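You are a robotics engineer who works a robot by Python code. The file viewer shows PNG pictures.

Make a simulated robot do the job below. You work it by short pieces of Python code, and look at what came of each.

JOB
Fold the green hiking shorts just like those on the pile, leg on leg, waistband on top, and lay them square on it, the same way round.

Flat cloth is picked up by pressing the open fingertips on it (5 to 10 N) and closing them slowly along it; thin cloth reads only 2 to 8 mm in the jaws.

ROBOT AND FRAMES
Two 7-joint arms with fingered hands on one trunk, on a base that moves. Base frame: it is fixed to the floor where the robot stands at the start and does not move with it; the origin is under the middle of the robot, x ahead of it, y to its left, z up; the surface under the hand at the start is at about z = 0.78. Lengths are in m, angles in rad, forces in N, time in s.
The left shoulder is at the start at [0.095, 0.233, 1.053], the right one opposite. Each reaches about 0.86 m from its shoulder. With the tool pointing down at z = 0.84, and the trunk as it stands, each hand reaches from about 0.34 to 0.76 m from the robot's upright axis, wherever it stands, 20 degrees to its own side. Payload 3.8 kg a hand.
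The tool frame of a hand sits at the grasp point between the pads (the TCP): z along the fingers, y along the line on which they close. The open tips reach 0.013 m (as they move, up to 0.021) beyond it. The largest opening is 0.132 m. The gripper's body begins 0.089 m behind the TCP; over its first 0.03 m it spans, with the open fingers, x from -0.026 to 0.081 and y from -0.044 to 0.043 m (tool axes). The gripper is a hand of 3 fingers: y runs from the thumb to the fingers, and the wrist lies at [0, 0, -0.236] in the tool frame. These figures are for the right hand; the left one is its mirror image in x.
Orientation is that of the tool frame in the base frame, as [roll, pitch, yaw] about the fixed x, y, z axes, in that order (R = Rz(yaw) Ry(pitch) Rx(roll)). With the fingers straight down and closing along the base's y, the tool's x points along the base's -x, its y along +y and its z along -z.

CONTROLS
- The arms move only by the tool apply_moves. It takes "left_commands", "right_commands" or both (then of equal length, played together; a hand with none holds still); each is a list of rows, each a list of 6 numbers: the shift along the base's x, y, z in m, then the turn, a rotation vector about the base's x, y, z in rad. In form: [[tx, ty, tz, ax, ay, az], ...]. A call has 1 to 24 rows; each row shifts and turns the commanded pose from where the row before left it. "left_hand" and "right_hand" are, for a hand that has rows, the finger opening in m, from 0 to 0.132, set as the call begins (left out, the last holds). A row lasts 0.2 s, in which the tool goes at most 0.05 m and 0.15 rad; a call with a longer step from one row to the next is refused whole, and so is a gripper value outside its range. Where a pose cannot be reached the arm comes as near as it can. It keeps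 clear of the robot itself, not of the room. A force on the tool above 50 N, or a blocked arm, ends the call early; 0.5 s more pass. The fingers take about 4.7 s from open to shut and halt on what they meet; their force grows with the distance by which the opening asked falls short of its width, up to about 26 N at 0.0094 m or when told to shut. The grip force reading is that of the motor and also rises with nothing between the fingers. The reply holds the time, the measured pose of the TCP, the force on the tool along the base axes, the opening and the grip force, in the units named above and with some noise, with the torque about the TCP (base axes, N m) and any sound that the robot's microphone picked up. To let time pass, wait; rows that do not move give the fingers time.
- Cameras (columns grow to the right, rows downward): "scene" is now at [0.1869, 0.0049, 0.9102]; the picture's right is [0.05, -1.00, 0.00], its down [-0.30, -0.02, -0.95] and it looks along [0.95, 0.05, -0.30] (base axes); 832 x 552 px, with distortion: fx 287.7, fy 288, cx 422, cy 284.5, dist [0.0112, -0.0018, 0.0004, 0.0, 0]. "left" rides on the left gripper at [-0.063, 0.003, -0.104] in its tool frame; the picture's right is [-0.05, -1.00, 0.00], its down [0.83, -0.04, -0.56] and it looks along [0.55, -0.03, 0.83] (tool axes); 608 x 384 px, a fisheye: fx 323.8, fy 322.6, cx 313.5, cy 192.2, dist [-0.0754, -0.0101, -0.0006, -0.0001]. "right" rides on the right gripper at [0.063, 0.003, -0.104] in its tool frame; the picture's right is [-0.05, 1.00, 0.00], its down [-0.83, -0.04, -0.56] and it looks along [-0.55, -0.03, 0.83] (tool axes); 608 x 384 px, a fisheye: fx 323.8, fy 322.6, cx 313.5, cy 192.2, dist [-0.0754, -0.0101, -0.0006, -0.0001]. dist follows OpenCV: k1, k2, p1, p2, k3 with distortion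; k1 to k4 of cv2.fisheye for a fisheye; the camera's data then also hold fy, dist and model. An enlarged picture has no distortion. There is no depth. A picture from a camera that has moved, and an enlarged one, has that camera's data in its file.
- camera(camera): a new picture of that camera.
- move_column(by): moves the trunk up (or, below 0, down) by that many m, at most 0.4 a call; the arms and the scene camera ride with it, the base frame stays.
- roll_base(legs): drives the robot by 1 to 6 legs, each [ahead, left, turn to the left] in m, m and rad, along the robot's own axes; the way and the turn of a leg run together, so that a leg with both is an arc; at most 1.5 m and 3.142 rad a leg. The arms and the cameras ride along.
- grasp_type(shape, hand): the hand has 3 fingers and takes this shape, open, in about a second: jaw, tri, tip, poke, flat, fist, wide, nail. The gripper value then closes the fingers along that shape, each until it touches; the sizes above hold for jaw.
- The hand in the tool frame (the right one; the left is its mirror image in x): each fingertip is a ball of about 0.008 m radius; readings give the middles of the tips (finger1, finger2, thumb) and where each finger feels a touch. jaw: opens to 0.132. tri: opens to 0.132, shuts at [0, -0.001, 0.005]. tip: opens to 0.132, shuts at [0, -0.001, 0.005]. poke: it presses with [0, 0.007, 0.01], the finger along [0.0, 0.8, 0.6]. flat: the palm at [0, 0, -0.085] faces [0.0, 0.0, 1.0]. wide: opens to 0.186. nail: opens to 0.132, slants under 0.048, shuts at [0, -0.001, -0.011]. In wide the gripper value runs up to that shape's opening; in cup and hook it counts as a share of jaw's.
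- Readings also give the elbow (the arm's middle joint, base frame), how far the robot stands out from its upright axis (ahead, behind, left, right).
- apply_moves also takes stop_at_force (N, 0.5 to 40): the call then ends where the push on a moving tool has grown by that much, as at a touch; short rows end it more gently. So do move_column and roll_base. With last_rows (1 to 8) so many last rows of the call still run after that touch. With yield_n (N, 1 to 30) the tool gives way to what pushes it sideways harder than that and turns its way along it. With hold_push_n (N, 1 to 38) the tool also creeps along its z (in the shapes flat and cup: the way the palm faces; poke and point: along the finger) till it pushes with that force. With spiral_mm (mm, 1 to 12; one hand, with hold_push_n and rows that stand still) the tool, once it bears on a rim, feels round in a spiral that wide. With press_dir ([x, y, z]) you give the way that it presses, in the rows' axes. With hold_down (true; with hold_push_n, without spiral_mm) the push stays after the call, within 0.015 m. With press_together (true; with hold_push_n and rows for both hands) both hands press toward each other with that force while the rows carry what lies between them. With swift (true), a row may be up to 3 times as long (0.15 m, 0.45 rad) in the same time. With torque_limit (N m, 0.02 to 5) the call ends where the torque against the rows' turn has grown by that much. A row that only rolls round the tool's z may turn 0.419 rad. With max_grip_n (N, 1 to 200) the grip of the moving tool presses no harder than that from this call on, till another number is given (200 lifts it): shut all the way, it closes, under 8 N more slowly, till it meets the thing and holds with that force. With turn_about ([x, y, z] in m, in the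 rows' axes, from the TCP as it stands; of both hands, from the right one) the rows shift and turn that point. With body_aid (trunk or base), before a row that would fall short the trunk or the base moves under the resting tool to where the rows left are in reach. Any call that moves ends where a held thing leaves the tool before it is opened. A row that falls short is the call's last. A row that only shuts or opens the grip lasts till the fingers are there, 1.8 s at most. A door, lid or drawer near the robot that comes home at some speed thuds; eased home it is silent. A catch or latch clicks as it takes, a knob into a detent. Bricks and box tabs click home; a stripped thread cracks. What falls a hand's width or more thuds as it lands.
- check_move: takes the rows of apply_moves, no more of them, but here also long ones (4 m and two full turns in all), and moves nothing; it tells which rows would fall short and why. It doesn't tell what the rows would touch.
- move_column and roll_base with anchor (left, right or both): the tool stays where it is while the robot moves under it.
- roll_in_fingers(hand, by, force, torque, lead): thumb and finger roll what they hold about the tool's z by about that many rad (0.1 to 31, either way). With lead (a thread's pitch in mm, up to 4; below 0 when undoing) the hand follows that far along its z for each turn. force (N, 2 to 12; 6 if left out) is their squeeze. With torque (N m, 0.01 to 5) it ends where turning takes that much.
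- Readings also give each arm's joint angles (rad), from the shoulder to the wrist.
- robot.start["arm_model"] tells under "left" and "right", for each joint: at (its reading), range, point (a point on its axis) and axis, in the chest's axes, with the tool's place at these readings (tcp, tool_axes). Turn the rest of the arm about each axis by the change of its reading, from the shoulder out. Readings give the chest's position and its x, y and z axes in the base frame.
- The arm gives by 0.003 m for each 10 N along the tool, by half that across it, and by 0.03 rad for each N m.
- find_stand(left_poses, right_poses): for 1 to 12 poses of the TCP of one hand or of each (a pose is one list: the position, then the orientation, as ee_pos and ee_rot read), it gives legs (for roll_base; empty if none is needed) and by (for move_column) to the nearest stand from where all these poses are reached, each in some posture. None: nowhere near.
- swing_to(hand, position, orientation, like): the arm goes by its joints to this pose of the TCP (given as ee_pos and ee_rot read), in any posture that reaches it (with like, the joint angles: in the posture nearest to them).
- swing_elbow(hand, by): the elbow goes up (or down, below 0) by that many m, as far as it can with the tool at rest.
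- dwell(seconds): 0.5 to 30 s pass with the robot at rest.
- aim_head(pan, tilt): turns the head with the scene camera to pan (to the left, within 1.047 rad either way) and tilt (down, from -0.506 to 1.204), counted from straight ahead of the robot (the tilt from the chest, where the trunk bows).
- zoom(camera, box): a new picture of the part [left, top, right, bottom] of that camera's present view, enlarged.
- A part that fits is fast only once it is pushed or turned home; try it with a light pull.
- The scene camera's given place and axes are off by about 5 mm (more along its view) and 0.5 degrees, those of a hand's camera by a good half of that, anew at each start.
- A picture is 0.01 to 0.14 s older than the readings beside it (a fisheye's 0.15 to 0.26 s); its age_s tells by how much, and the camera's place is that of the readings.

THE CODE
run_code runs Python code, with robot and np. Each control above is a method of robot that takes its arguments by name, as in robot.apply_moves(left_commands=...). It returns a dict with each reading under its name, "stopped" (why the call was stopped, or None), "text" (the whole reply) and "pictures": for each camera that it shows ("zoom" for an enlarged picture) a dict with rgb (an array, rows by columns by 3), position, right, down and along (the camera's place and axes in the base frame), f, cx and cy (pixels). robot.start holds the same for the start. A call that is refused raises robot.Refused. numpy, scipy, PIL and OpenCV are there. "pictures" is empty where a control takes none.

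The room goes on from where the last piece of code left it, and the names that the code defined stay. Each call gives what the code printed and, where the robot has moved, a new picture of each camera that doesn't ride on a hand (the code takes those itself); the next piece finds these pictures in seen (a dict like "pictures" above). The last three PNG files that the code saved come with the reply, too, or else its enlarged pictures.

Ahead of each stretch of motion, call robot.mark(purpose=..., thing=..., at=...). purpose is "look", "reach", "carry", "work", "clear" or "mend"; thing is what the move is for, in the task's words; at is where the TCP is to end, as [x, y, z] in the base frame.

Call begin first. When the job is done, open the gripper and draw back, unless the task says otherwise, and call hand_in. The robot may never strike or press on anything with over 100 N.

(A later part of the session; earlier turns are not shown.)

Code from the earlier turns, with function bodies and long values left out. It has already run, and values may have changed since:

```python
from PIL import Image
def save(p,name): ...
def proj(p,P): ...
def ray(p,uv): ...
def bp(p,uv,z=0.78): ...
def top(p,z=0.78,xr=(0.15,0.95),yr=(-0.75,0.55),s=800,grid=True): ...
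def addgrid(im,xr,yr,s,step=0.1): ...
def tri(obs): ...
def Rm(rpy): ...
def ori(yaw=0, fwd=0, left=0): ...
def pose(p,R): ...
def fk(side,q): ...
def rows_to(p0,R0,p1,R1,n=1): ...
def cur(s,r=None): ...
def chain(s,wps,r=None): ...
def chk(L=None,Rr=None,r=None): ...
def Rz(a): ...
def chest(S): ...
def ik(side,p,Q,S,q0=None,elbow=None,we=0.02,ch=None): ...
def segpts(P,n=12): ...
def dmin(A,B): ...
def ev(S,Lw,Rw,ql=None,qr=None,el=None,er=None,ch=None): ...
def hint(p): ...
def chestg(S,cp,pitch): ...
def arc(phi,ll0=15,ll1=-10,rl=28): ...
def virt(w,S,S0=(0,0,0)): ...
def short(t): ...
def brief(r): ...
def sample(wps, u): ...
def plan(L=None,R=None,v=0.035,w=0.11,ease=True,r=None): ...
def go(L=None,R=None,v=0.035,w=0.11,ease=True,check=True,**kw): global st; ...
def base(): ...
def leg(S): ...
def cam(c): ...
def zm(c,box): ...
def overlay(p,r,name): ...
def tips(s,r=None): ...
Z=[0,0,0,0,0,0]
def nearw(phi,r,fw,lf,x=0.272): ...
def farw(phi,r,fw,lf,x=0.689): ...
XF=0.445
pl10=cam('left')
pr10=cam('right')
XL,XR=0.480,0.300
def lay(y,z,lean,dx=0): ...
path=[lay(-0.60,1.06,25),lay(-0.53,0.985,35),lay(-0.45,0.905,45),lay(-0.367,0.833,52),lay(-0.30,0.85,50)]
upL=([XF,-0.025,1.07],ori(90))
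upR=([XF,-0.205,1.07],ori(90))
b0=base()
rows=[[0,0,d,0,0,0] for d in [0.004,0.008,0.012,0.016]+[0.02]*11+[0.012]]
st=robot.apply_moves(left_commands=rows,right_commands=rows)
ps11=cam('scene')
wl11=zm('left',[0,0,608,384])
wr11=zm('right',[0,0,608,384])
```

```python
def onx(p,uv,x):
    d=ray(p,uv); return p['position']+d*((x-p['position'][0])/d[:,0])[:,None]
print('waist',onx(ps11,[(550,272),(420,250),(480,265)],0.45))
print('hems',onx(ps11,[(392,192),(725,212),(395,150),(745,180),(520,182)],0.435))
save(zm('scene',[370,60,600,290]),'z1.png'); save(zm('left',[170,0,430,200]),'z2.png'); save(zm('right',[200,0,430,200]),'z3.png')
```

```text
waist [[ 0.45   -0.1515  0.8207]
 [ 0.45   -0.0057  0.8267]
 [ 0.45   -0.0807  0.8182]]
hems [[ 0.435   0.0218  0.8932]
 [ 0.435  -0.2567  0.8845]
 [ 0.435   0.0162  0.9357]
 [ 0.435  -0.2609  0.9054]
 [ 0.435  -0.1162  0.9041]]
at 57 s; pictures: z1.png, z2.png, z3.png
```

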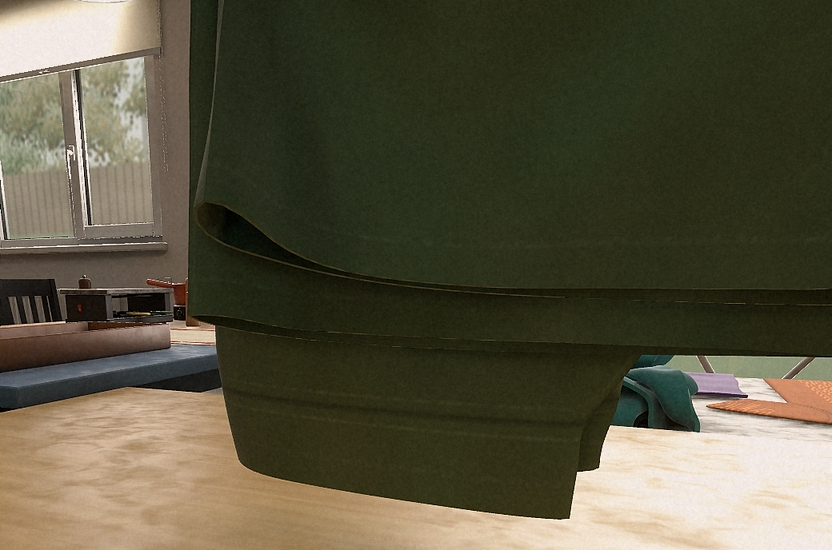

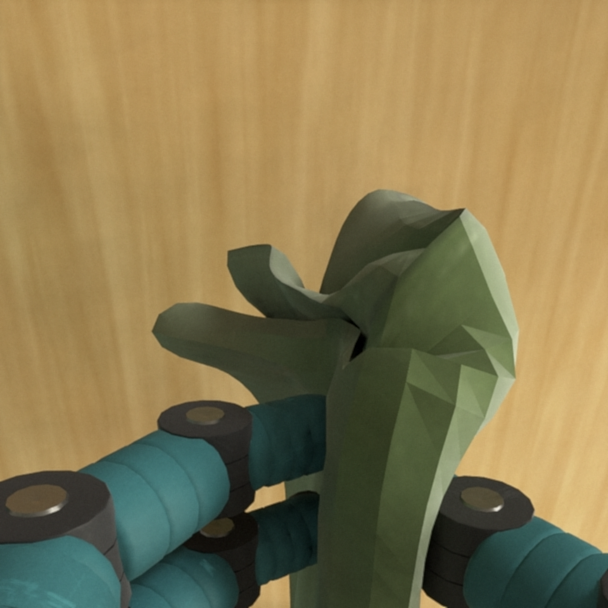

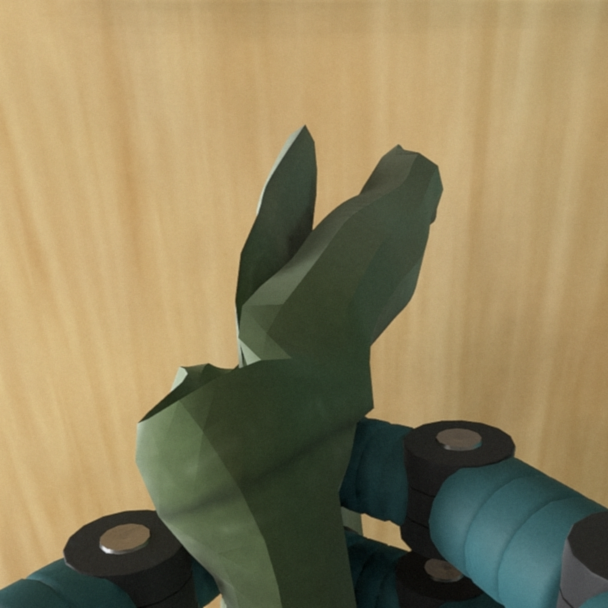

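```python
b0=base(); S3=(-0.02,-0.26,-30)
def pair(c,yaw,lean,half=0.0905):
    # c: midpoint; yaw: 90 at pick-up, 0 on the pile
    u=Rz(yaw).apply([half,0,0]); Q=Rz(yaw)*ori(0,0,-lean)
    return (np.array(c)+u,Q),(np.array(c)-u,Q)
c0=(np.array(st['left_ee_pos'])+st['right_ee_pos'])/2
c1=virt(([0.39,-0.585,1.088],ori()),S3,b0)[0]; yaw1=b0[2]-S3[2]
W=[pair(c0+(c1-c0)*f,90+(yaw1-90)*f,30*f) for f in (0.25,0.5,0.75,1)]
robot.mark(purpose='carry',thing='green hiking shorts',at=[0.30,-0.585,1.088])
res=go([w[0] for w in W],[w[1] for w in W],v=0.02,w=0.075)
if res and not res['stopped']:
    ps12=cam('scene'); save(ps12,'z1.png')
    st=robot.roll_base(legs=[leg(S3)]); brief(st)
    ps13=cam('scene'); wl13=zm('left',[0,0,608,384]); wr13=zm('right',[0,0,608,384])
    Image.fromarray(np.hstack([wl13['rgb'],wr13['rgb']]).astype(np.uint8)).save('z2.png')
```

```text
12 rows
stopped None; time 59.7; left_ee_pos [0.5297, -0.0058, 1.0881]; left_wrist_force [-0.9, -0.9, -1.6]; left_finger_gap 0.0097; left_grip_force 26.0; left_elbow [0.168, 0.1821, 1.2139]; right_ee_pos [0.4335, -0.1595, 1.0881]; right_wrist_force [0.3, 0.3, -1.4]; right_finger_gap 0.0115; right_grip_force 25.8; right_elbow [0.4231, -0.3808, 1.2661]; robot x, y, heading [-0.0112, -0.2596, 0.491]
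   >> ["left joints allow a turn about the tool's z of: [2.967, -3.316]", "right joints allow a turn about the tool's z of: [3.665, -2.269]"]
stopped None; time 63.9; left_ee_pos [0.4774, -0.5876, 1.0877]; left_wrist_force [-1.6, 0.0, -1.5]; left_finger_gap 0.0097; left_grip_force 25.8; left_elbow [0.4469, -0.1811, 1.214]; right_ee_pos [0.2969, -0.5867, 1.0875]; right_wrist_force [1.1, -0.2, -1.1]; right_finger_gap 0.0112; right_grip_force 25.2; right_elbow [0.1019, -0.6939, 1.265]; robot x, y, heading [-0.0237, -0.2553, -0.525]
at 66 s; pictures: scene, z1.png, z2.png
```

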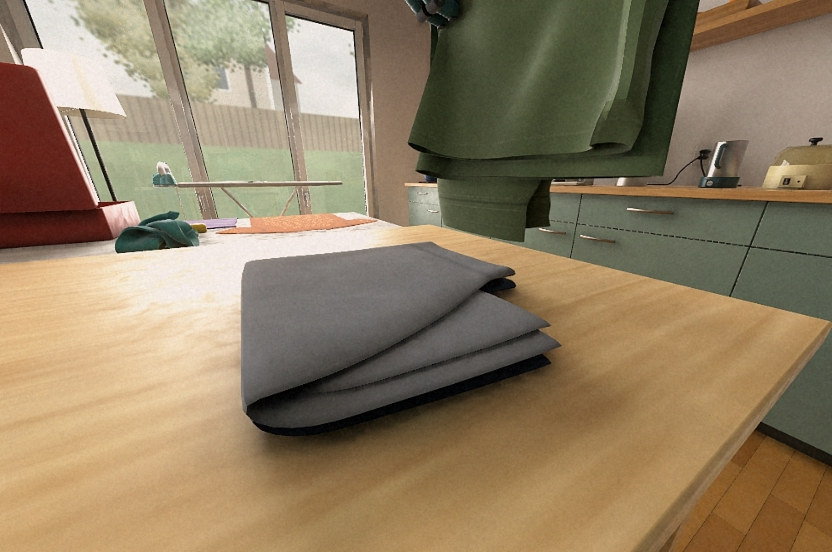

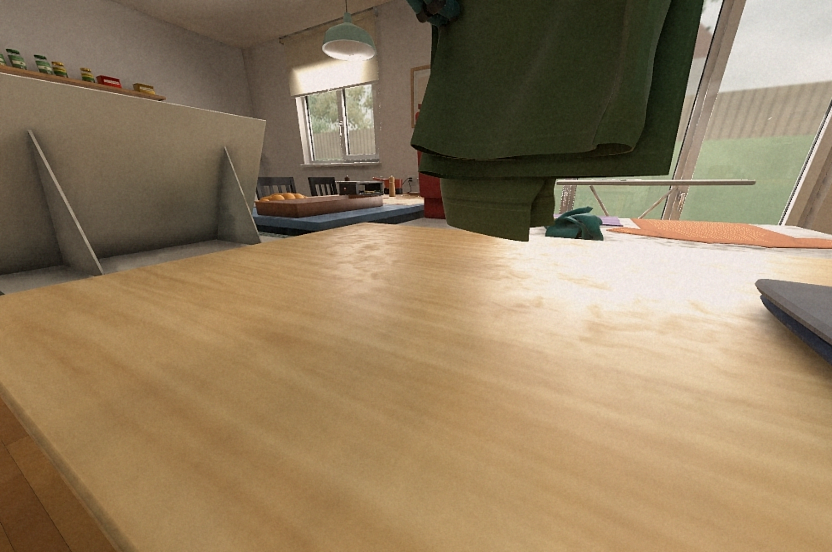

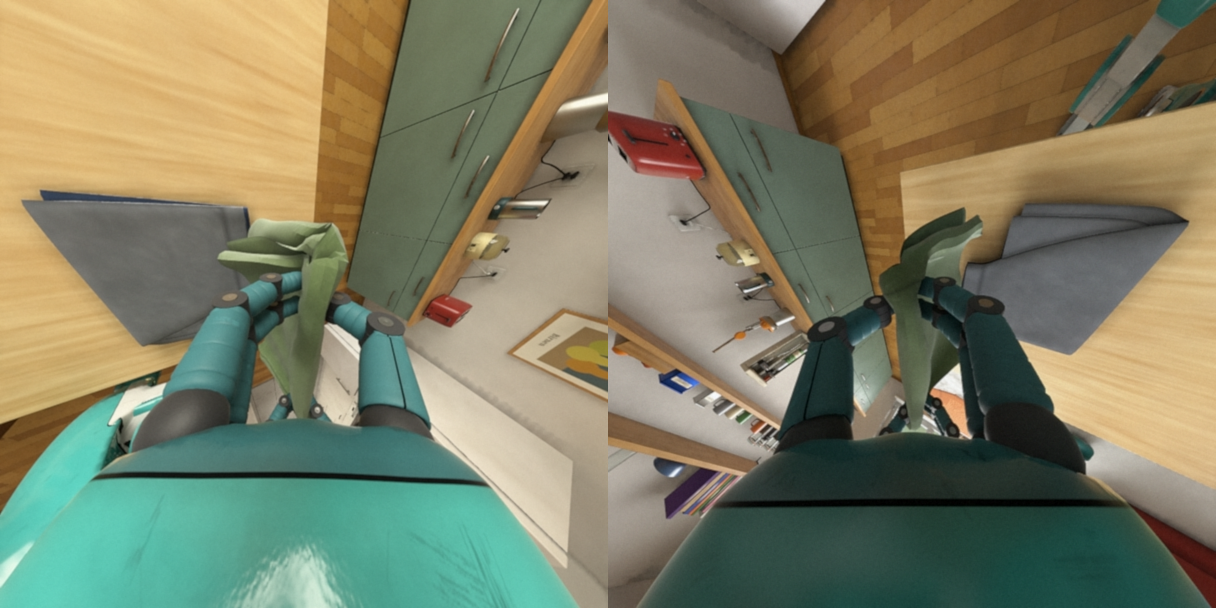

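```python
print('fold far',tri([(ps13,(245,262)),(wl13,(22,201)),(wr13,(1069-608,354))]))
print('fold near',tri([(ps13,(245,408)),(wl13,(143,345)),(wr13,(1188-608,221))]))
print('waist far',tri([(ps13,(431,242)),(wl13,(246,208))]))
print('waist near',tri([(ps13,(515,271)),(wr13,(966-608,264))]))
print('hem lower',tri([(ps13,(561,346)),(wr13,(1025-608,204))]))
def ony(p,uv,y):
    d=ray(p,uv); return p['position']+d*((y-p['position'][1])/d[:,1])[:,None]
for y in(-0.59,-0.61,-0.63): print(y,ony(ps13,[(524,241),(549,226),(444,227),(663,176),(416,171),(408,143)],y).round(3).tolist())
print(tri([(ps13,(663,176)),(wr13,(963-608,207))]))
print(tri([(ps13,(408,143)),(wl13,(218,256))]))
Image.fromarray(np.hstack([top(wl13,z=0.811,xr=(0.15,0.65),yr=(-0.75,-0.25),s=1200),top(wr13,z=0.811,xr=(0.15,0.65),yr=(-0.75,-0.25),s=1200)])).save('z1.png')
```

```text
fold far (array([ 0.5332, -0.3365,  0.8157]), [0.0018, 0.0049, 0.0054])
fold near (array([ 0.2656, -0.3333,  0.8141]), [0.0019, 0.0033, 0.0052])
waist far (array([ 0.5376, -0.6042,  0.8105]), [0.0044, 0.0044])
waist near (array([ 0.3533, -0.5944,  0.8109]), [0.0004, 0.0004])
hem lower (array([ 0.2359, -0.5105,  0.8049]), [0.001, 0.001])
-0.59 [[0.342, -0.59, 0.847], [0.315, -0.59, 0.866], [0.488, -0.59, 0.842], [0.236, -0.59, 0.908], [0.57, -0.59, 0.919], [0.596, -0.59, 0.962]]
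-0.61 [[0.359, -0.61, 0.842], [0.33, -0.61, 0.862], [0.517, -0.61, 0.837], [0.244, -0.61, 0.908], [0.606, -0.61, 0.92], [0.635, -0.61, 0.966]]
-0.63 [[0.376, -0.63, 0.837], [0.345, -0.63, 0.859], [0.546, -0.63, 0.831], [0.252, -0.63, 0.909], [0.643, -0.63, 0.921], [0.673, -0.63, 0.971]]
(array([ 0.236 , -0.5939,  0.9085]), [0.0016, 0.0016])
(array([ 0.4814, -0.5319,  0.9481]), [0.0018, 0.0018])
at 66 s; pictures: z1.png
```

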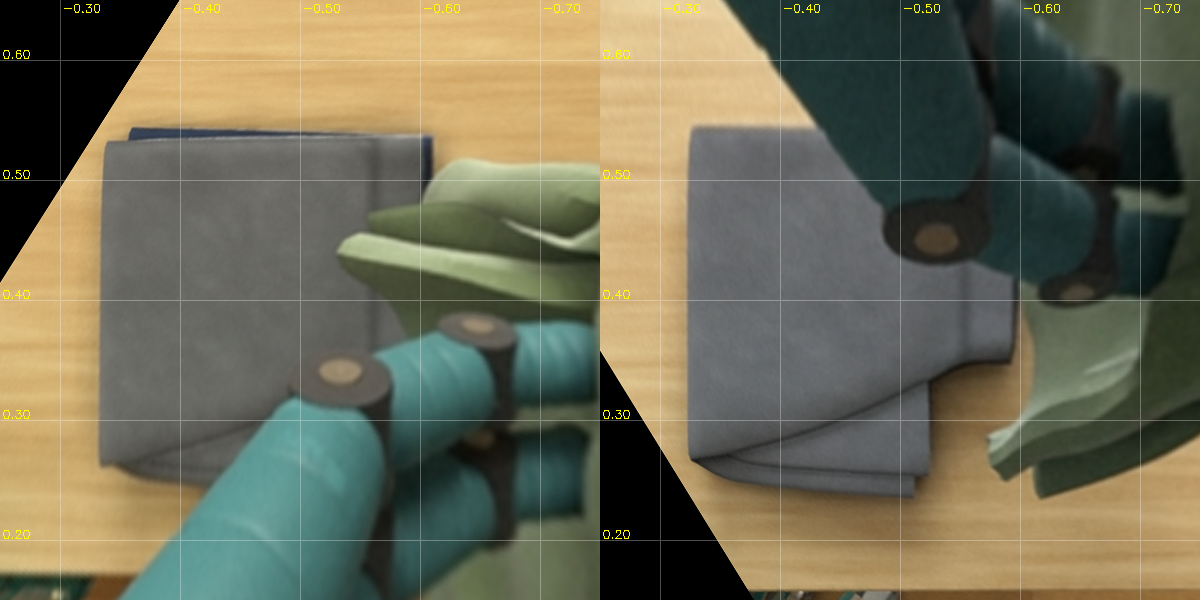

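```python
XL,XR=0.4778,0.2968
robot.mark(purpose='carry',thing='green hiking shorts onto the pile',at=[XR,-0.36,0.837])
P=[lay(-0.579,1.056,32),lay(-0.52,1.000,37),lay(-0.462,0.942,42)]
go([w[0] for w in P],[w[1] for w in P],v=0.018)
ps14=cam('scene'); save(zm('scene',[330,120,640,400]),'z1.png')
wl14=zm('left',[0,0,608,384]); wr14=zm('right',[0,0,608,384])
Image.fromarray(np.hstack([wl14['rgb'],wr14['rgb']]).astype(np.uint8)).save('z2.png')
```

```text
12 rows
stopped None; time 68.7; left_ee_pos [0.4767, -0.4614, 0.9423]; left_wrist_force [-0.8, -0.5, -0.2]; left_finger_gap 0.0097; left_grip_force 26.3; left_elbow [0.4711, -0.0059, 1.1439]; right_ee_pos [0.2956, -0.4618, 0.9423]; right_wrist_force [-0.6, -0.4, -0.6]; right_finger_gap 0.0112; right_grip_force 26.4; right_elbow [0.2101, -0.5699, 1.2262]; robot x, y, heading [-0.0238, -0.2553, -0.525]
   >> ["left joints allow a turn about the tool's z of: [3.142, -2.967]", "right joints allow a turn about the tool's z of: [3.316, -2.793]"]
at 69 s; pictures: scene, z1.png, z2.png
```

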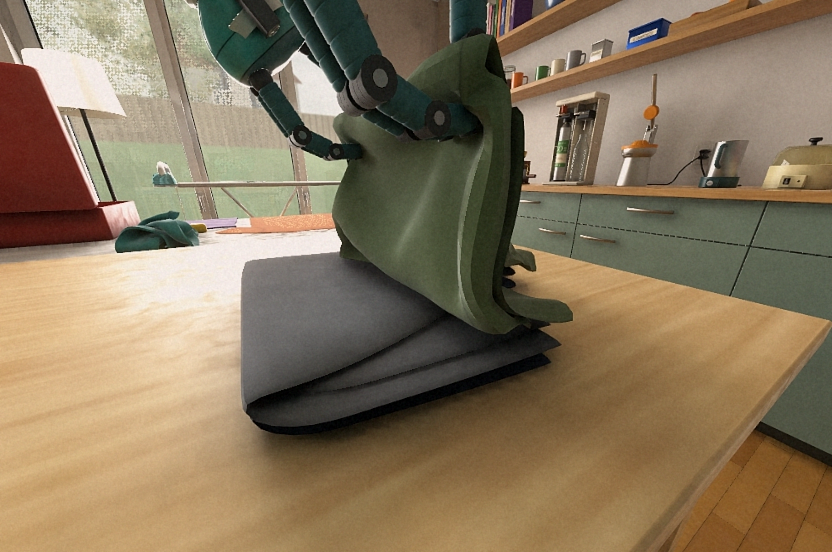

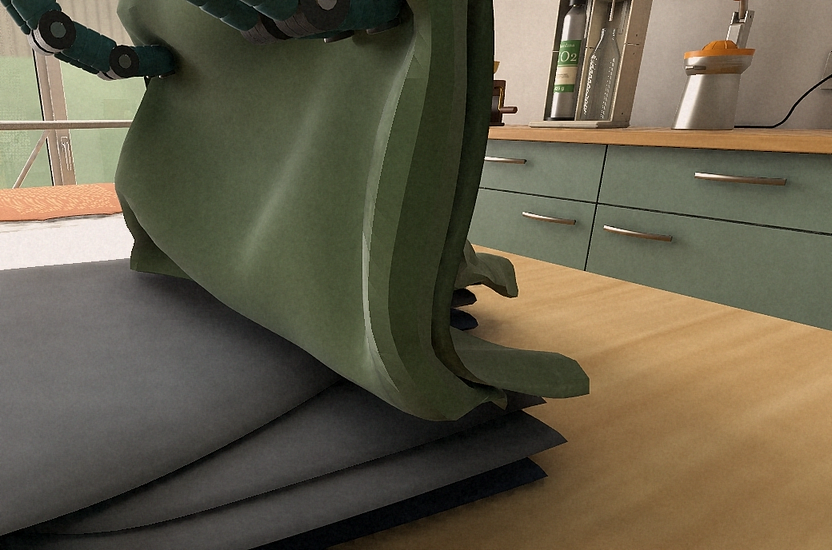

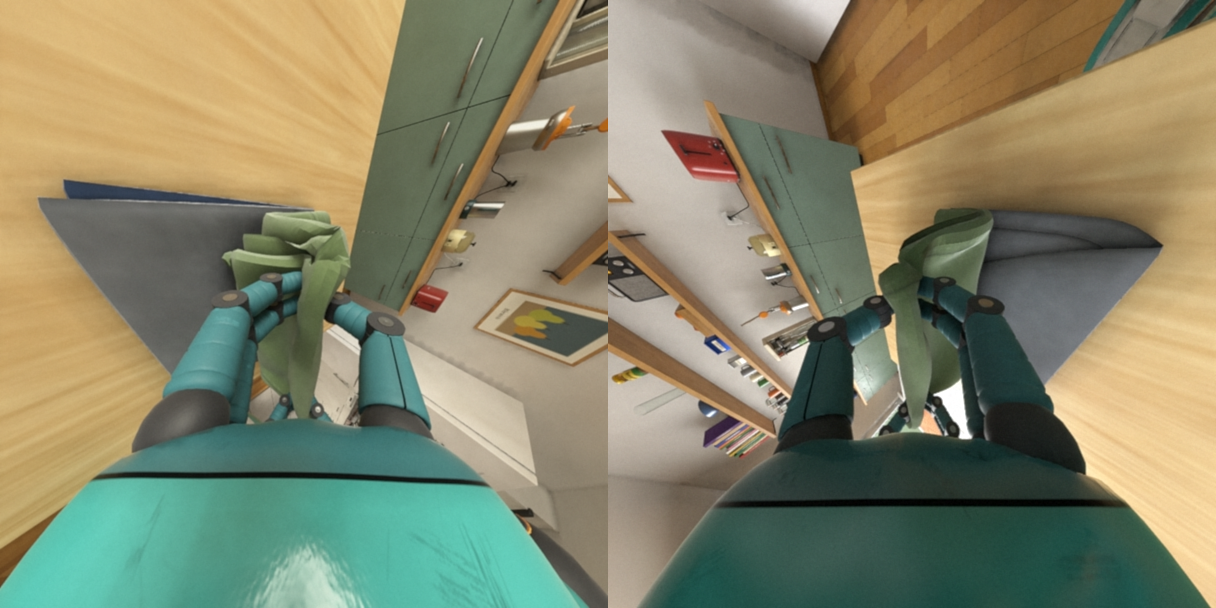

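```python
za=zm('scene',[310,190,430,290]); save(za,'z1.png')
zb=zm('left',[110,0,330,140]); save(zb,'z2.png')
```

```text
at 69 s; pictures: z1.png, z2.png
```

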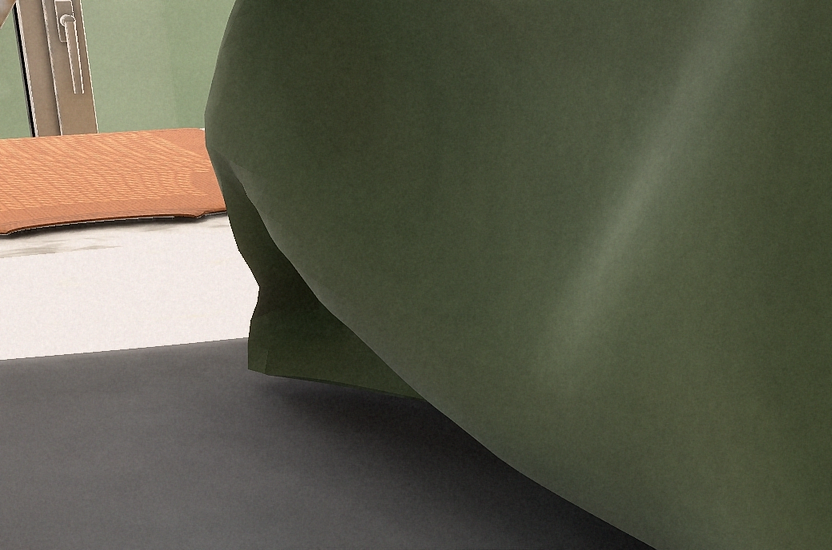

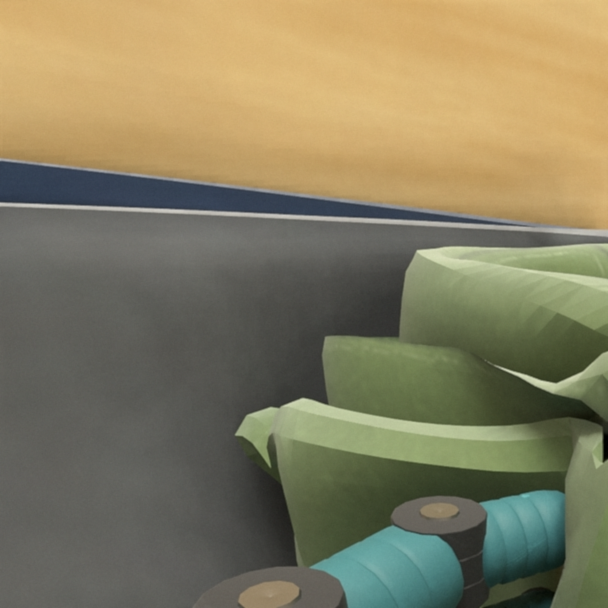

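```python
print('corner',tri([(za,(248,368)),(zb,(237,433))]))
print('bulge',tri([(za,(205,140)),(zb,(290,402))]))
print('kink',tri([(za,(259,288)),(zb,(275,410))]))
print('hem dir',bp(za,[(248,368),(420,400)],0.817))
print('inner leg bend',bp(zb,[(325,338)],0.83),'waist bend',bp(zb,[(418,250)],0.84))
print('pile far edge',bp(zb,[(0,205),(300,215),(600,232)],0.811))
```

```text
corner (array([ 0.4835, -0.4356,  0.818 ]), [0.0005, 0.0005])
bulge (array([ 0.5024, -0.4368,  0.8656]), [0.0014, 0.0014])
kink (array([ 0.4929, -0.4427,  0.8337]), [0.0011, 0.0011])
hem dir [[ 0.4871 -0.4361  0.817 ]
 [ 0.4429 -0.4598  0.817 ]]
inner leg bend [[ 0.5099 -0.4631  0.83  ]] waist bend [[ 0.533  -0.4902  0.84  ]]
pile far edge [[ 0.5376 -0.4018  0.811 ]
 [ 0.5395 -0.4691  0.811 ]
 [ 0.5406 -0.5909  0.811 ]]
at 69 s; pictures: none, as the robot has not moved
```

```python
robot.mark(purpose='mend',thing='green hiking shorts, hem corner about to tuck under',at=[XR,-0.675,1.045])
P=[lay(-0.52,1.002,42),lay(-0.585,1.072,42),lay(-0.64,1.072,42),lay(-0.675,1.05,42)]
res=go([w[0] for w in P],[w[1] for w in P],v=0.022)
ps15=cam('scene'); za=zm('scene',[420,100,720,320]); save(za,'z1.png')
zb=zm('left',[110,0,400,200]); save(zb,'z2.png')
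```

```text
14 rows
stopped None; time 72.0; left_ee_pos [0.478, -0.6752, 1.0499]; left_wrist_force [-1.8, 0.2, -1.4]; left_finger_gap 0.0097; left_grip_force 25.9; left_elbow [0.4519, -0.222, 1.175]; right_ee_pos [0.2973, -0.6753, 1.0491]; right_wrist_force [0.9, -0.1, -1.2]; right_finger_gap 0.0112; right_grip_force 26.0; right_elbow [0.081, -0.722, 1.2531]; robot x, y, heading [-0.0238, -0.2552, -0.525]
   >> ["left joints allow a turn about the tool's z of: [2.967, -3.84]", "right joints allow a turn about the tool's z of: [3.84, -2.094]"]
at 74 s; pictures: scene, z1.png, z2.png
```

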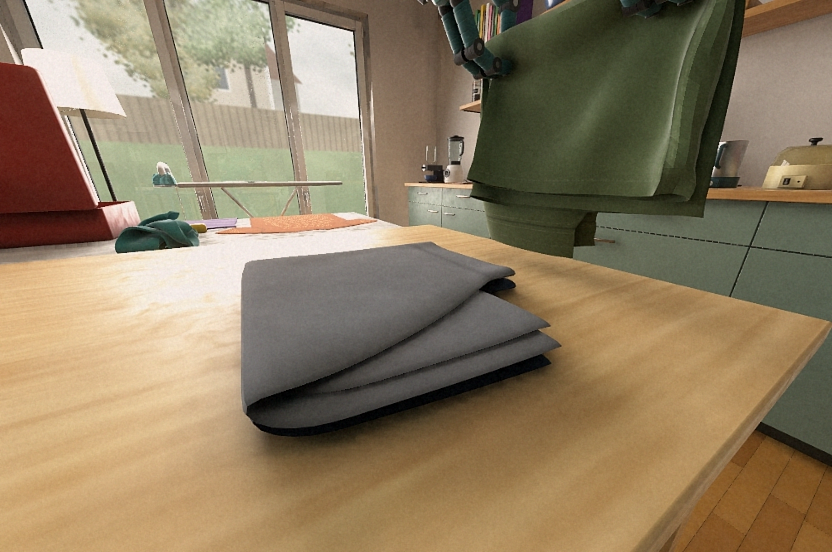

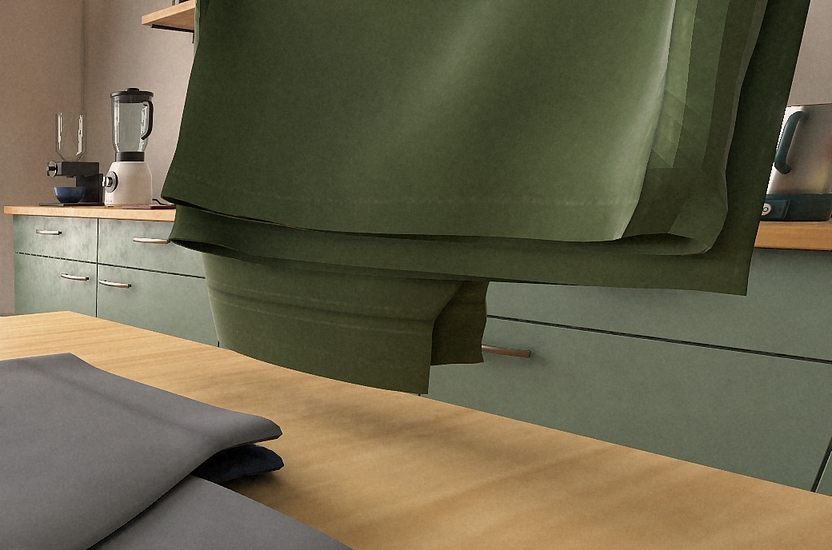

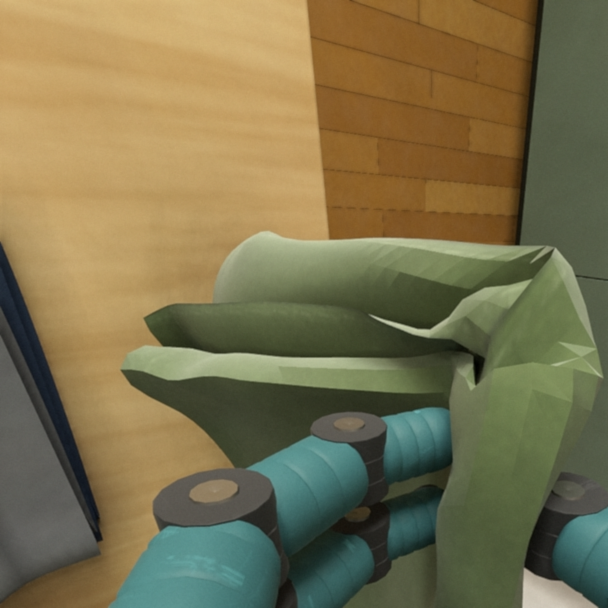

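```python
print('outer leg corner',tri([(za,(162,197)),(zb,(122,366))]))
print('inner leg corner',tri([(za,(168,238)),(zb,(145,319))]))
print('waist near',onx(za,[(428,394),(482,362)],0.356),'outer hem',onx(za,[(746,295)],0.236))
```

```text
outer leg corner (array([ 0.484 , -0.6295,  0.9081]), [0.0031, 0.0031])
inner leg corner (array([ 0.4956, -0.6456,  0.885 ]), [0.0037, 0.0037])
waist near [[ 0.356  -0.7047  0.8112]
 [ 0.356  -0.7486  0.8233]] outer hem [[ 0.236  -0.6779  0.8761]]
at 74 s; pictures: none, as the robot has not moved
```

```python
robot.mark(purpose='carry',thing='green hiking shorts onto the pile',at=[XR,-0.36,0.837])
P=[lay(-0.657,1.02,42),lay(-0.617,0.985,43),lay(-0.577,0.953,44),lay(-0.52,0.934,45),lay(-0.465,0.915,46)]
res=go([w[0] for w in P],[w[1] for w in P],v=0.018)
ps16=cam('scene'); za=zm('scene',[310,150,610,380]); save(za,'z1.png')
zb=zm('left',[110,0,400,200]); save(zb,'z2.png'); save(zm('right',[200,0,500,200]),'z3.png')
```

```text
16 rows
stopped None; time 78.6; left_ee_pos [0.4777, -0.4652, 0.9149]; left_wrist_force [-0.7, -0.4, -0.9]; left_finger_gap 0.0097; left_grip_force 26.0; left_elbow [0.4741, -0.001, 1.1309]; right_ee_pos [0.2962, -0.465, 0.9159]; right_wrist_force [-0.5, -0.6, -0.7]; right_finger_gap 0.0112; right_grip_force 25.5; right_elbow [0.2189, -0.5469, 1.22]; robot x, y, heading [-0.0238, -0.2553, -0.525]
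   >> ["left joints allow a turn about the tool's z of: [3.142, -2.793]", "right joints allow a turn about the tool's z of: [3.316, -2.793]"]
at 79 s; pictures: scene, z1.png, z2.png, z3.png
```

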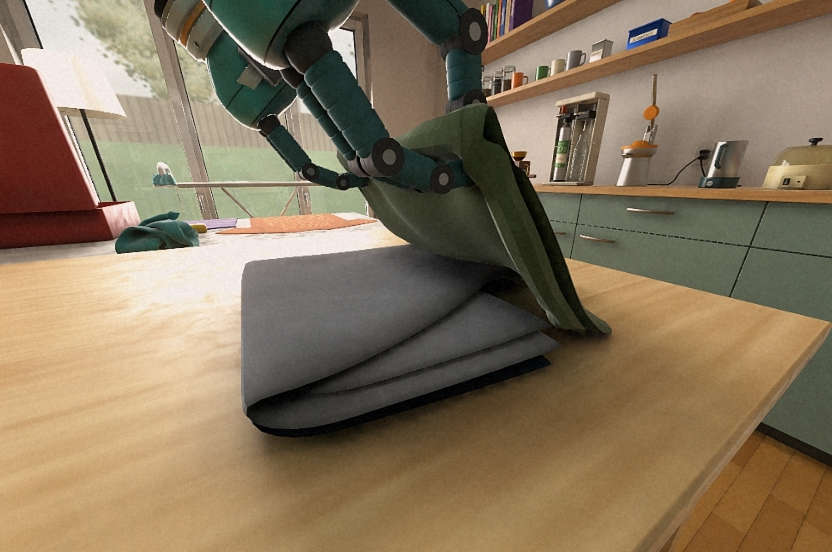

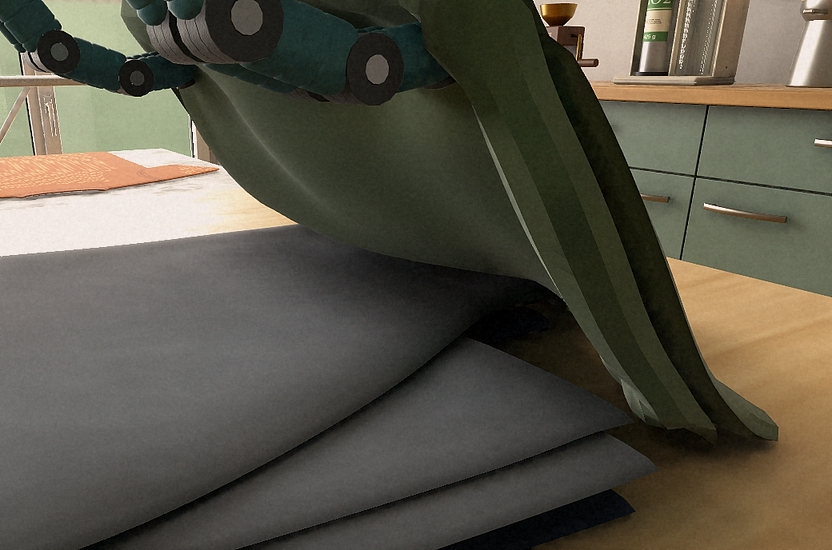

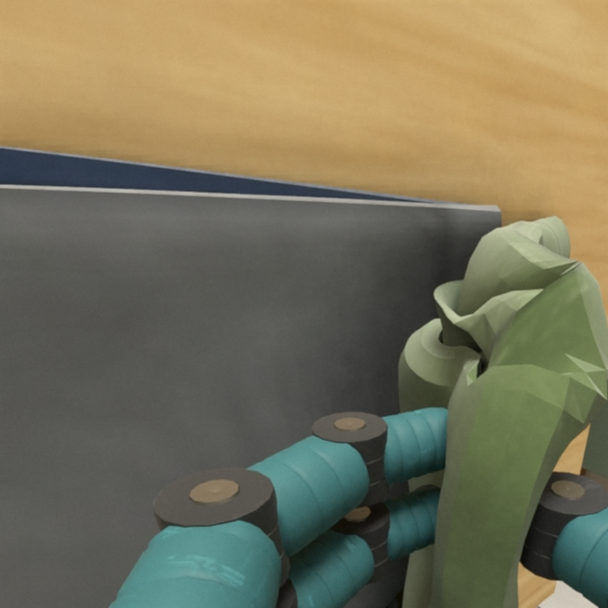

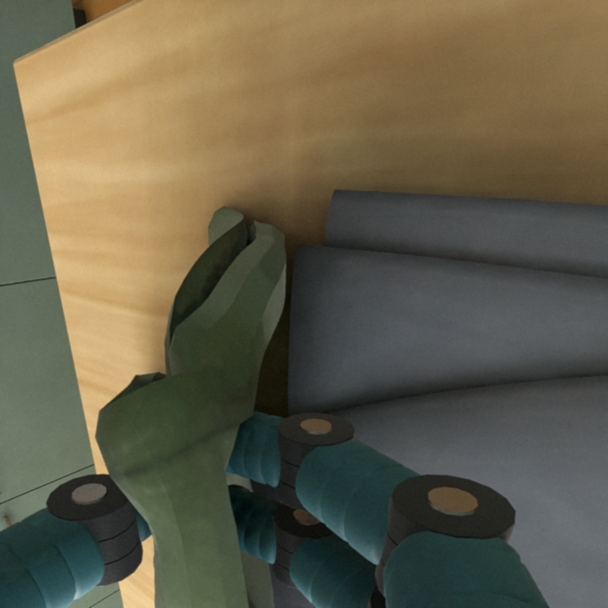

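```python
robot.mark(purpose='carry',thing='green hiking shorts onto the pile',at=[XR,-0.365,0.84])
P=[lay(-0.42,0.892,47),lay(-0.388,0.866,49),lay(-0.368,0.843,50)]
res=go([w[0] for w in P],[w[1] for w in P],v=0.016)
ps17=cam('scene'); za=zm('scene',[220,170,620,440]); save(za,'z1.png')
zb=zm('left',[110,0,500,260]); save(zb,'z2.png'); zc=zm('right',[130,0,520,260]); save(zc,'z3.png')
```

```text
9 rows
stopped None; time 81.2; left_ee_pos [0.4779, -0.3681, 0.8432]; left_wrist_force [-0.2, -0.5, -0.1]; left_finger_gap 0.0094; left_grip_force 26.4; left_elbow [0.4341, 0.0849, 1.1089]; right_ee_pos [0.2974, -0.368, 0.8428]; right_wrist_force [-1.1, -0.9, -0.2]; right_finger_gap 0.0108; right_grip_force 26.2; right_elbow [0.2431, -0.4349, 1.1539]; robot x, y, heading [-0.0238, -0.2553, -0.525]
   >> ["left joints allow a turn about the tool's z of: [2.793, -4.014]", "right joints allow a turn about the tool's z of: [3.142, -2.967]"]
at 81 s; pictures: scene, z1.png, z2.png, z3.png
```

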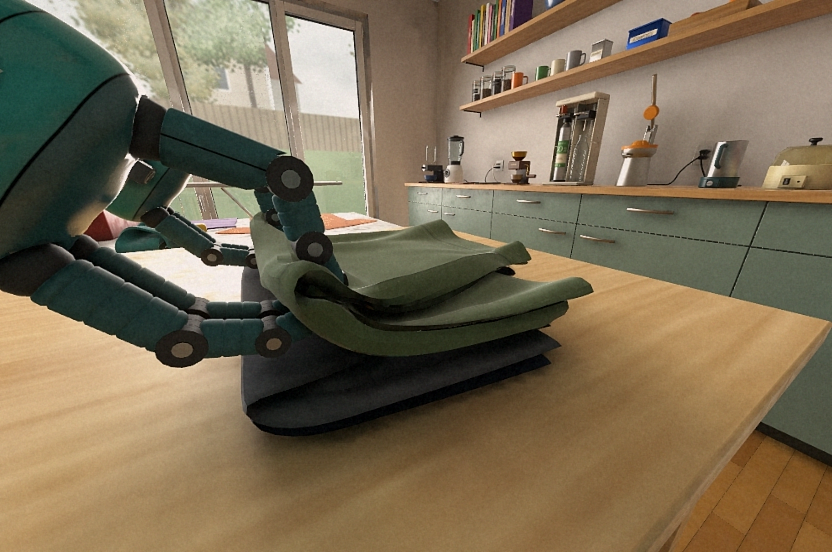

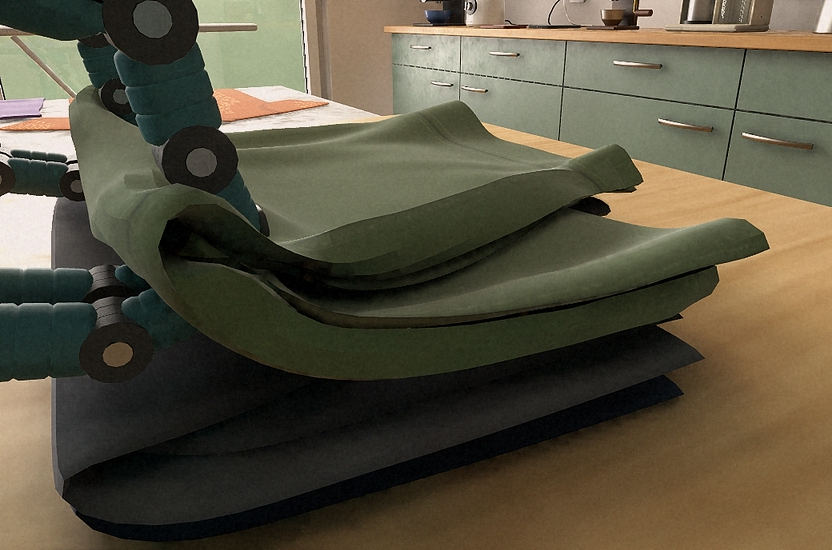

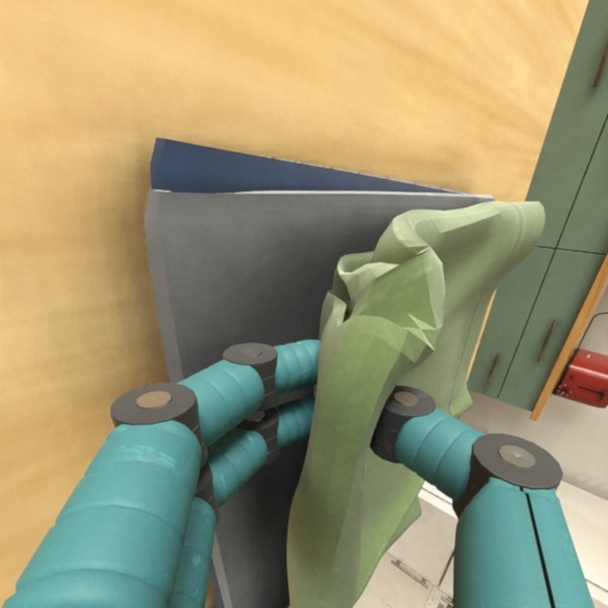

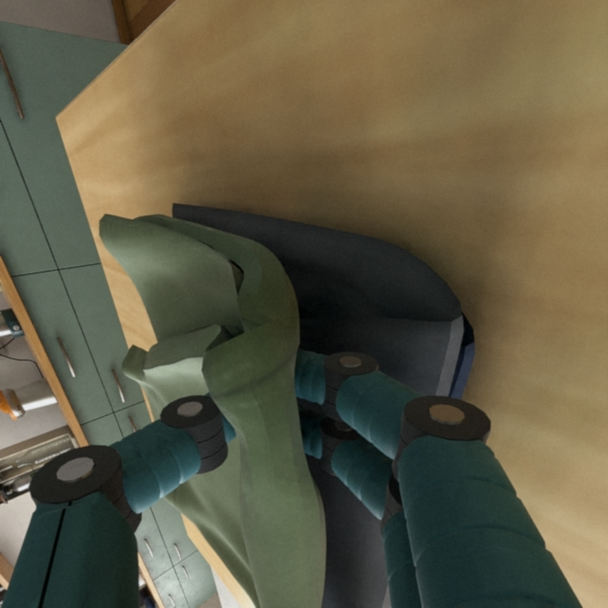

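```python
print('waist far',tri([(za,(461,102)),(zb,(541,204))]))
print('waist near',tri([(za,(640,177)),(zc,(126,356))]),tri([(za,(618,145)),(zc,(135,346))]))
print('hem corner',tri([(za,(769,247)),(zc,(103,216))]))
print('grey hem corner',tri([(za,(704,358)),(zc,(173,204))]))
print('grey fold near',tri([(za,(63,480)),(zc,(462,318))]))
print('grey far edge',bp(zb,[(152,190),(490,198)],0.811))
print('ridge near',onx(za,[(165,215),(200,190)],0.265), 'ridge far',onx(za,[(70,105),(85,86)],0.50))
print('green far edge',bp(zb,[(400,213),(470,205)],0.83),bp(zb,[(345,258),(432,250)],0.86))
```

```text
waist far (array([ 0.5406, -0.622 ,  0.8424]), [0.0016, 0.0016])
waist near (array([ 0.3595, -0.624 ,  0.8252]), [0.0031, 0.0031]) (array([ 0.3322, -0.569 ,  0.8415]), [0.0095, 0.0095])
hem corner (array([ 0.2389, -0.5426,  0.8347]), [0.0009, 0.0009])
grey hem corner (array([ 0.2356, -0.5121,  0.8019]), [0.0024, 0.0024])
grey fold near (array([ 0.2702, -0.3302,  0.8059]), [0.0056, 0.0056])
grey far edge [[ 0.5389 -0.3354  0.811 ]
 [ 0.5422 -0.5935  0.811 ]]
ridge near [[ 0.265  -0.3637  0.869 ]
 [ 0.265  -0.3711  0.8732]] ridge far [[ 0.5    -0.3498  0.8648]
 [ 0.5    -0.3583  0.874 ]]
green far edge [[ 0.535  -0.4267  0.83  ]
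 [ 0.5383 -0.5028  0.83  ]] [[ 0.5292 -0.3514  0.86  ]
 [ 0.5276 -0.3964  0.86  ]]
at 81 s; pictures: none, as the robot has not moved
```

```python
robot.mark(purpose='carry',thing='green hiking shorts onto the pile',at=[XR,-0.352,0.838])
P=[lay(-0.352,0.838,53)]
go([w[0] for w in P],[w[1] for w in P],v=0.008)
robot.mark(purpose='clear',thing='green hiking shorts',at=[XR,-0.29,0.87])
rows=[[0,0,0.0005,0,0,0]]*2+[[0,0,0.0025,0,0,0]]*9
st=robot.apply_moves(left_commands=rows,right_commands=rows,left_hand=0.062,right_hand=0.062); brief(st)
print(tips('left'));print(tips('right'))
za=zm('scene',[200,150,620,440]); save(za,'z1.png')
zb=zm('left',[110,0,500,260]); save(zb,'z2.png')
```

```text
4 rows
stopped None; time 82.3; left_ee_pos [0.478, -0.3523, 0.8377]; left_wrist_force [-0.4, -1.0, -0.2]; left_finger_gap 0.0094; left_grip_force 26.5; left_elbow [0.422, 0.1022, 1.1069]; right_ee_pos [0.2969, -0.3525, 0.8378]; right_wrist_force [-1.1, -0.9, -0.2]; right_finger_gap 0.0108; right_grip_force 25.8; right_elbow [0.241, -0.4099, 1.139]; robot x, y, heading [-0.0238, -0.2553, -0.525]
   >> ["left joints allow a turn about the tool's z of: [2.618, -4.538]", "right joints allow a turn about the tool's z of: [3.142, -2.793]"]
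stopped None; time 85.9; left_ee_pos [0.4785, -0.3515, 0.8612]; left_wrist_force [-0.2, -0.2, -0.6]; left_finger_gap 0.068; left_grip_force 0.0; left_elbow [0.4147, 0.1079, 1.1129]; right_ee_pos [0.2964, -0.3521, 0.8619]; right_wrist_force [-1.6, -0.3, -0.3]; right_finger_gap 0.0623; right_grip_force 0.2; right_elbow [0.238, -0.415, 1.1529]; robot x, y, heading [-0.0238, -0.2552, -0.525]
   >> ["left joints allow a turn about the tool's z of: [2.618, -3.84]", "right joints allow a turn about the tool's z of: [3.142, -2.793]"]
[[ 0.4911 -0.3292  0.8224]
 [ 0.4662 -0.33    0.8225]
 [ 0.478  -0.3786  0.8903]]
[[ 0.2851 -0.3321  0.8279]
 [ 0.3075 -0.3331  0.8272]
 [ 0.296  -0.3796  0.8918]]
at 86 s; pictures: scene, z1.png, z2.png
```

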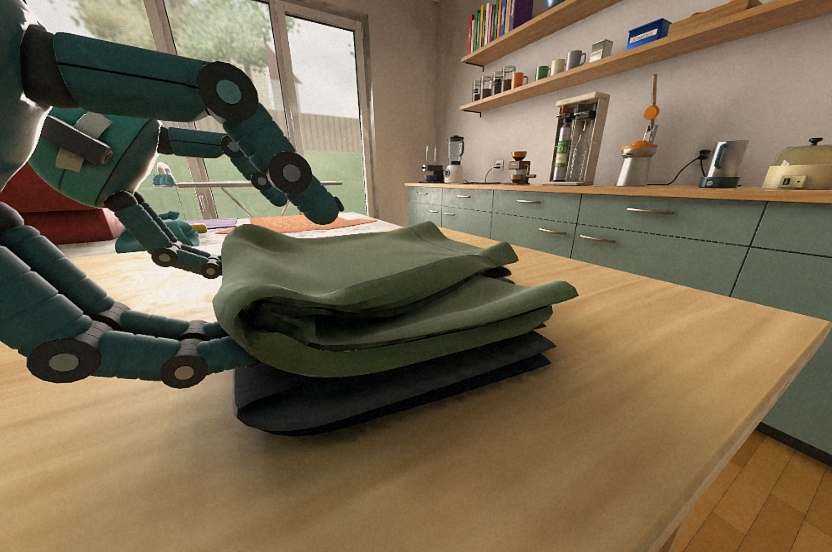

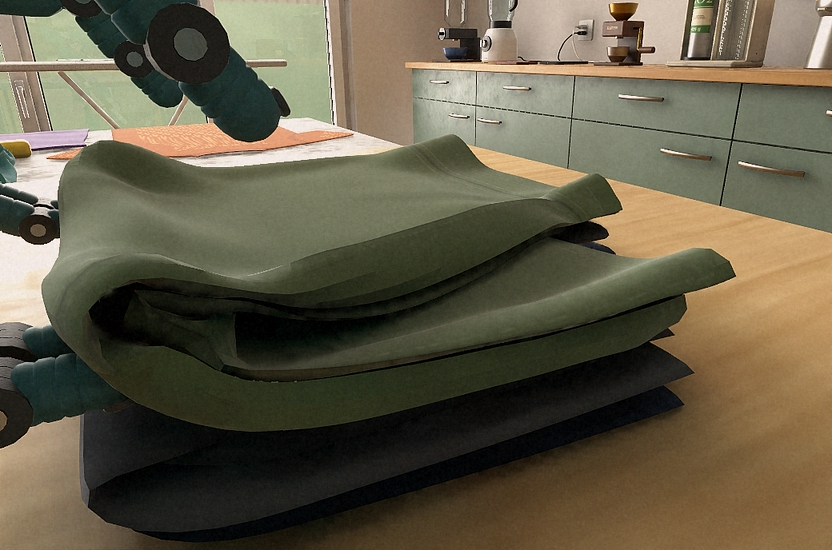

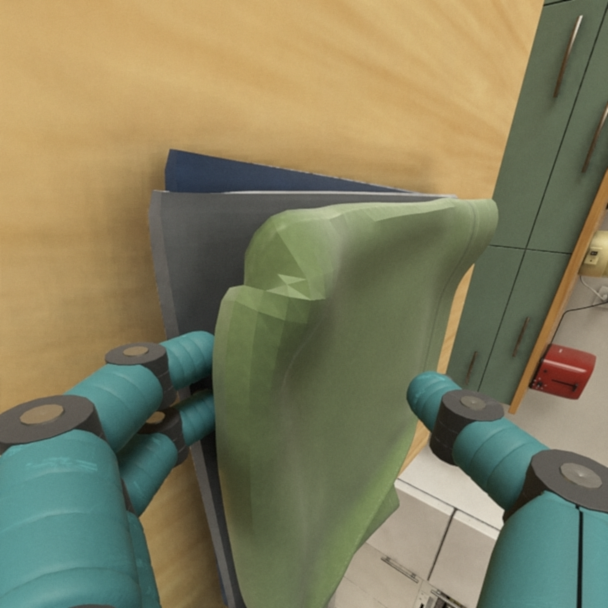

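```python
robot.mark(purpose='clear',thing='green hiking shorts',at=[XR+0.02,-0.27,1.0])
P=[lay(-0.335,0.864,53),lay(-0.305,0.872,52),lay(-0.28,0.91,42),lay(-0.27,1.0,20,0.02)]
go([w[0] for w in P],[w[1] for w in P],v=0.022,w=0.09)
ps18=cam('scene'); za=zm('scene',[200,170,620,450]); save(za,'z1.png')
wl18=zm('left',[0,0,608,384]); wr18=zm('right',[0,0,608,384]); pl18=cam('left'); pr18=cam('right')
Image.fromarray(np.hstack([pl18['rgb'],pr18['rgb']]).astype(np.uint8)).save('z2.png')
Image.fromarray(np.hstack([top(wl18,z=0.83,xr=(0.15,0.65),yr=(-0.72,-0.22),s=1200),top(wr18,z=0.83,xr=(0.15,0.65),yr=(-0.72,-0.22),s=1200)])).save('z3.png')
```

```text
10 rows
stopped None; time 88.6; left_ee_pos [0.4968, -0.2701, 1.0005]; left_wrist_force [0.0, 0.0, 0.1]; left_finger_gap 0.0619; left_grip_force 0.1; left_elbow [0.4169, 0.0898, 1.149]; right_ee_pos [0.3166, -0.2699, 1.0003]; right_wrist_force [0.0, 0.0, -0.1]; right_finger_gap 0.0623; right_grip_force 0.1; right_elbow [0.2169, -0.4708, 1.2259]; robot x, y, heading [-0.0238, -0.2552, -0.525]
   >> ["left joints allow a turn about the tool's z of: [2.793, -3.142]", "right joints allow a turn about the tool's z of: [3.316, -2.793]"]
at 89 s; pictures: scene, z1.png, z2.png, z3.png
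```

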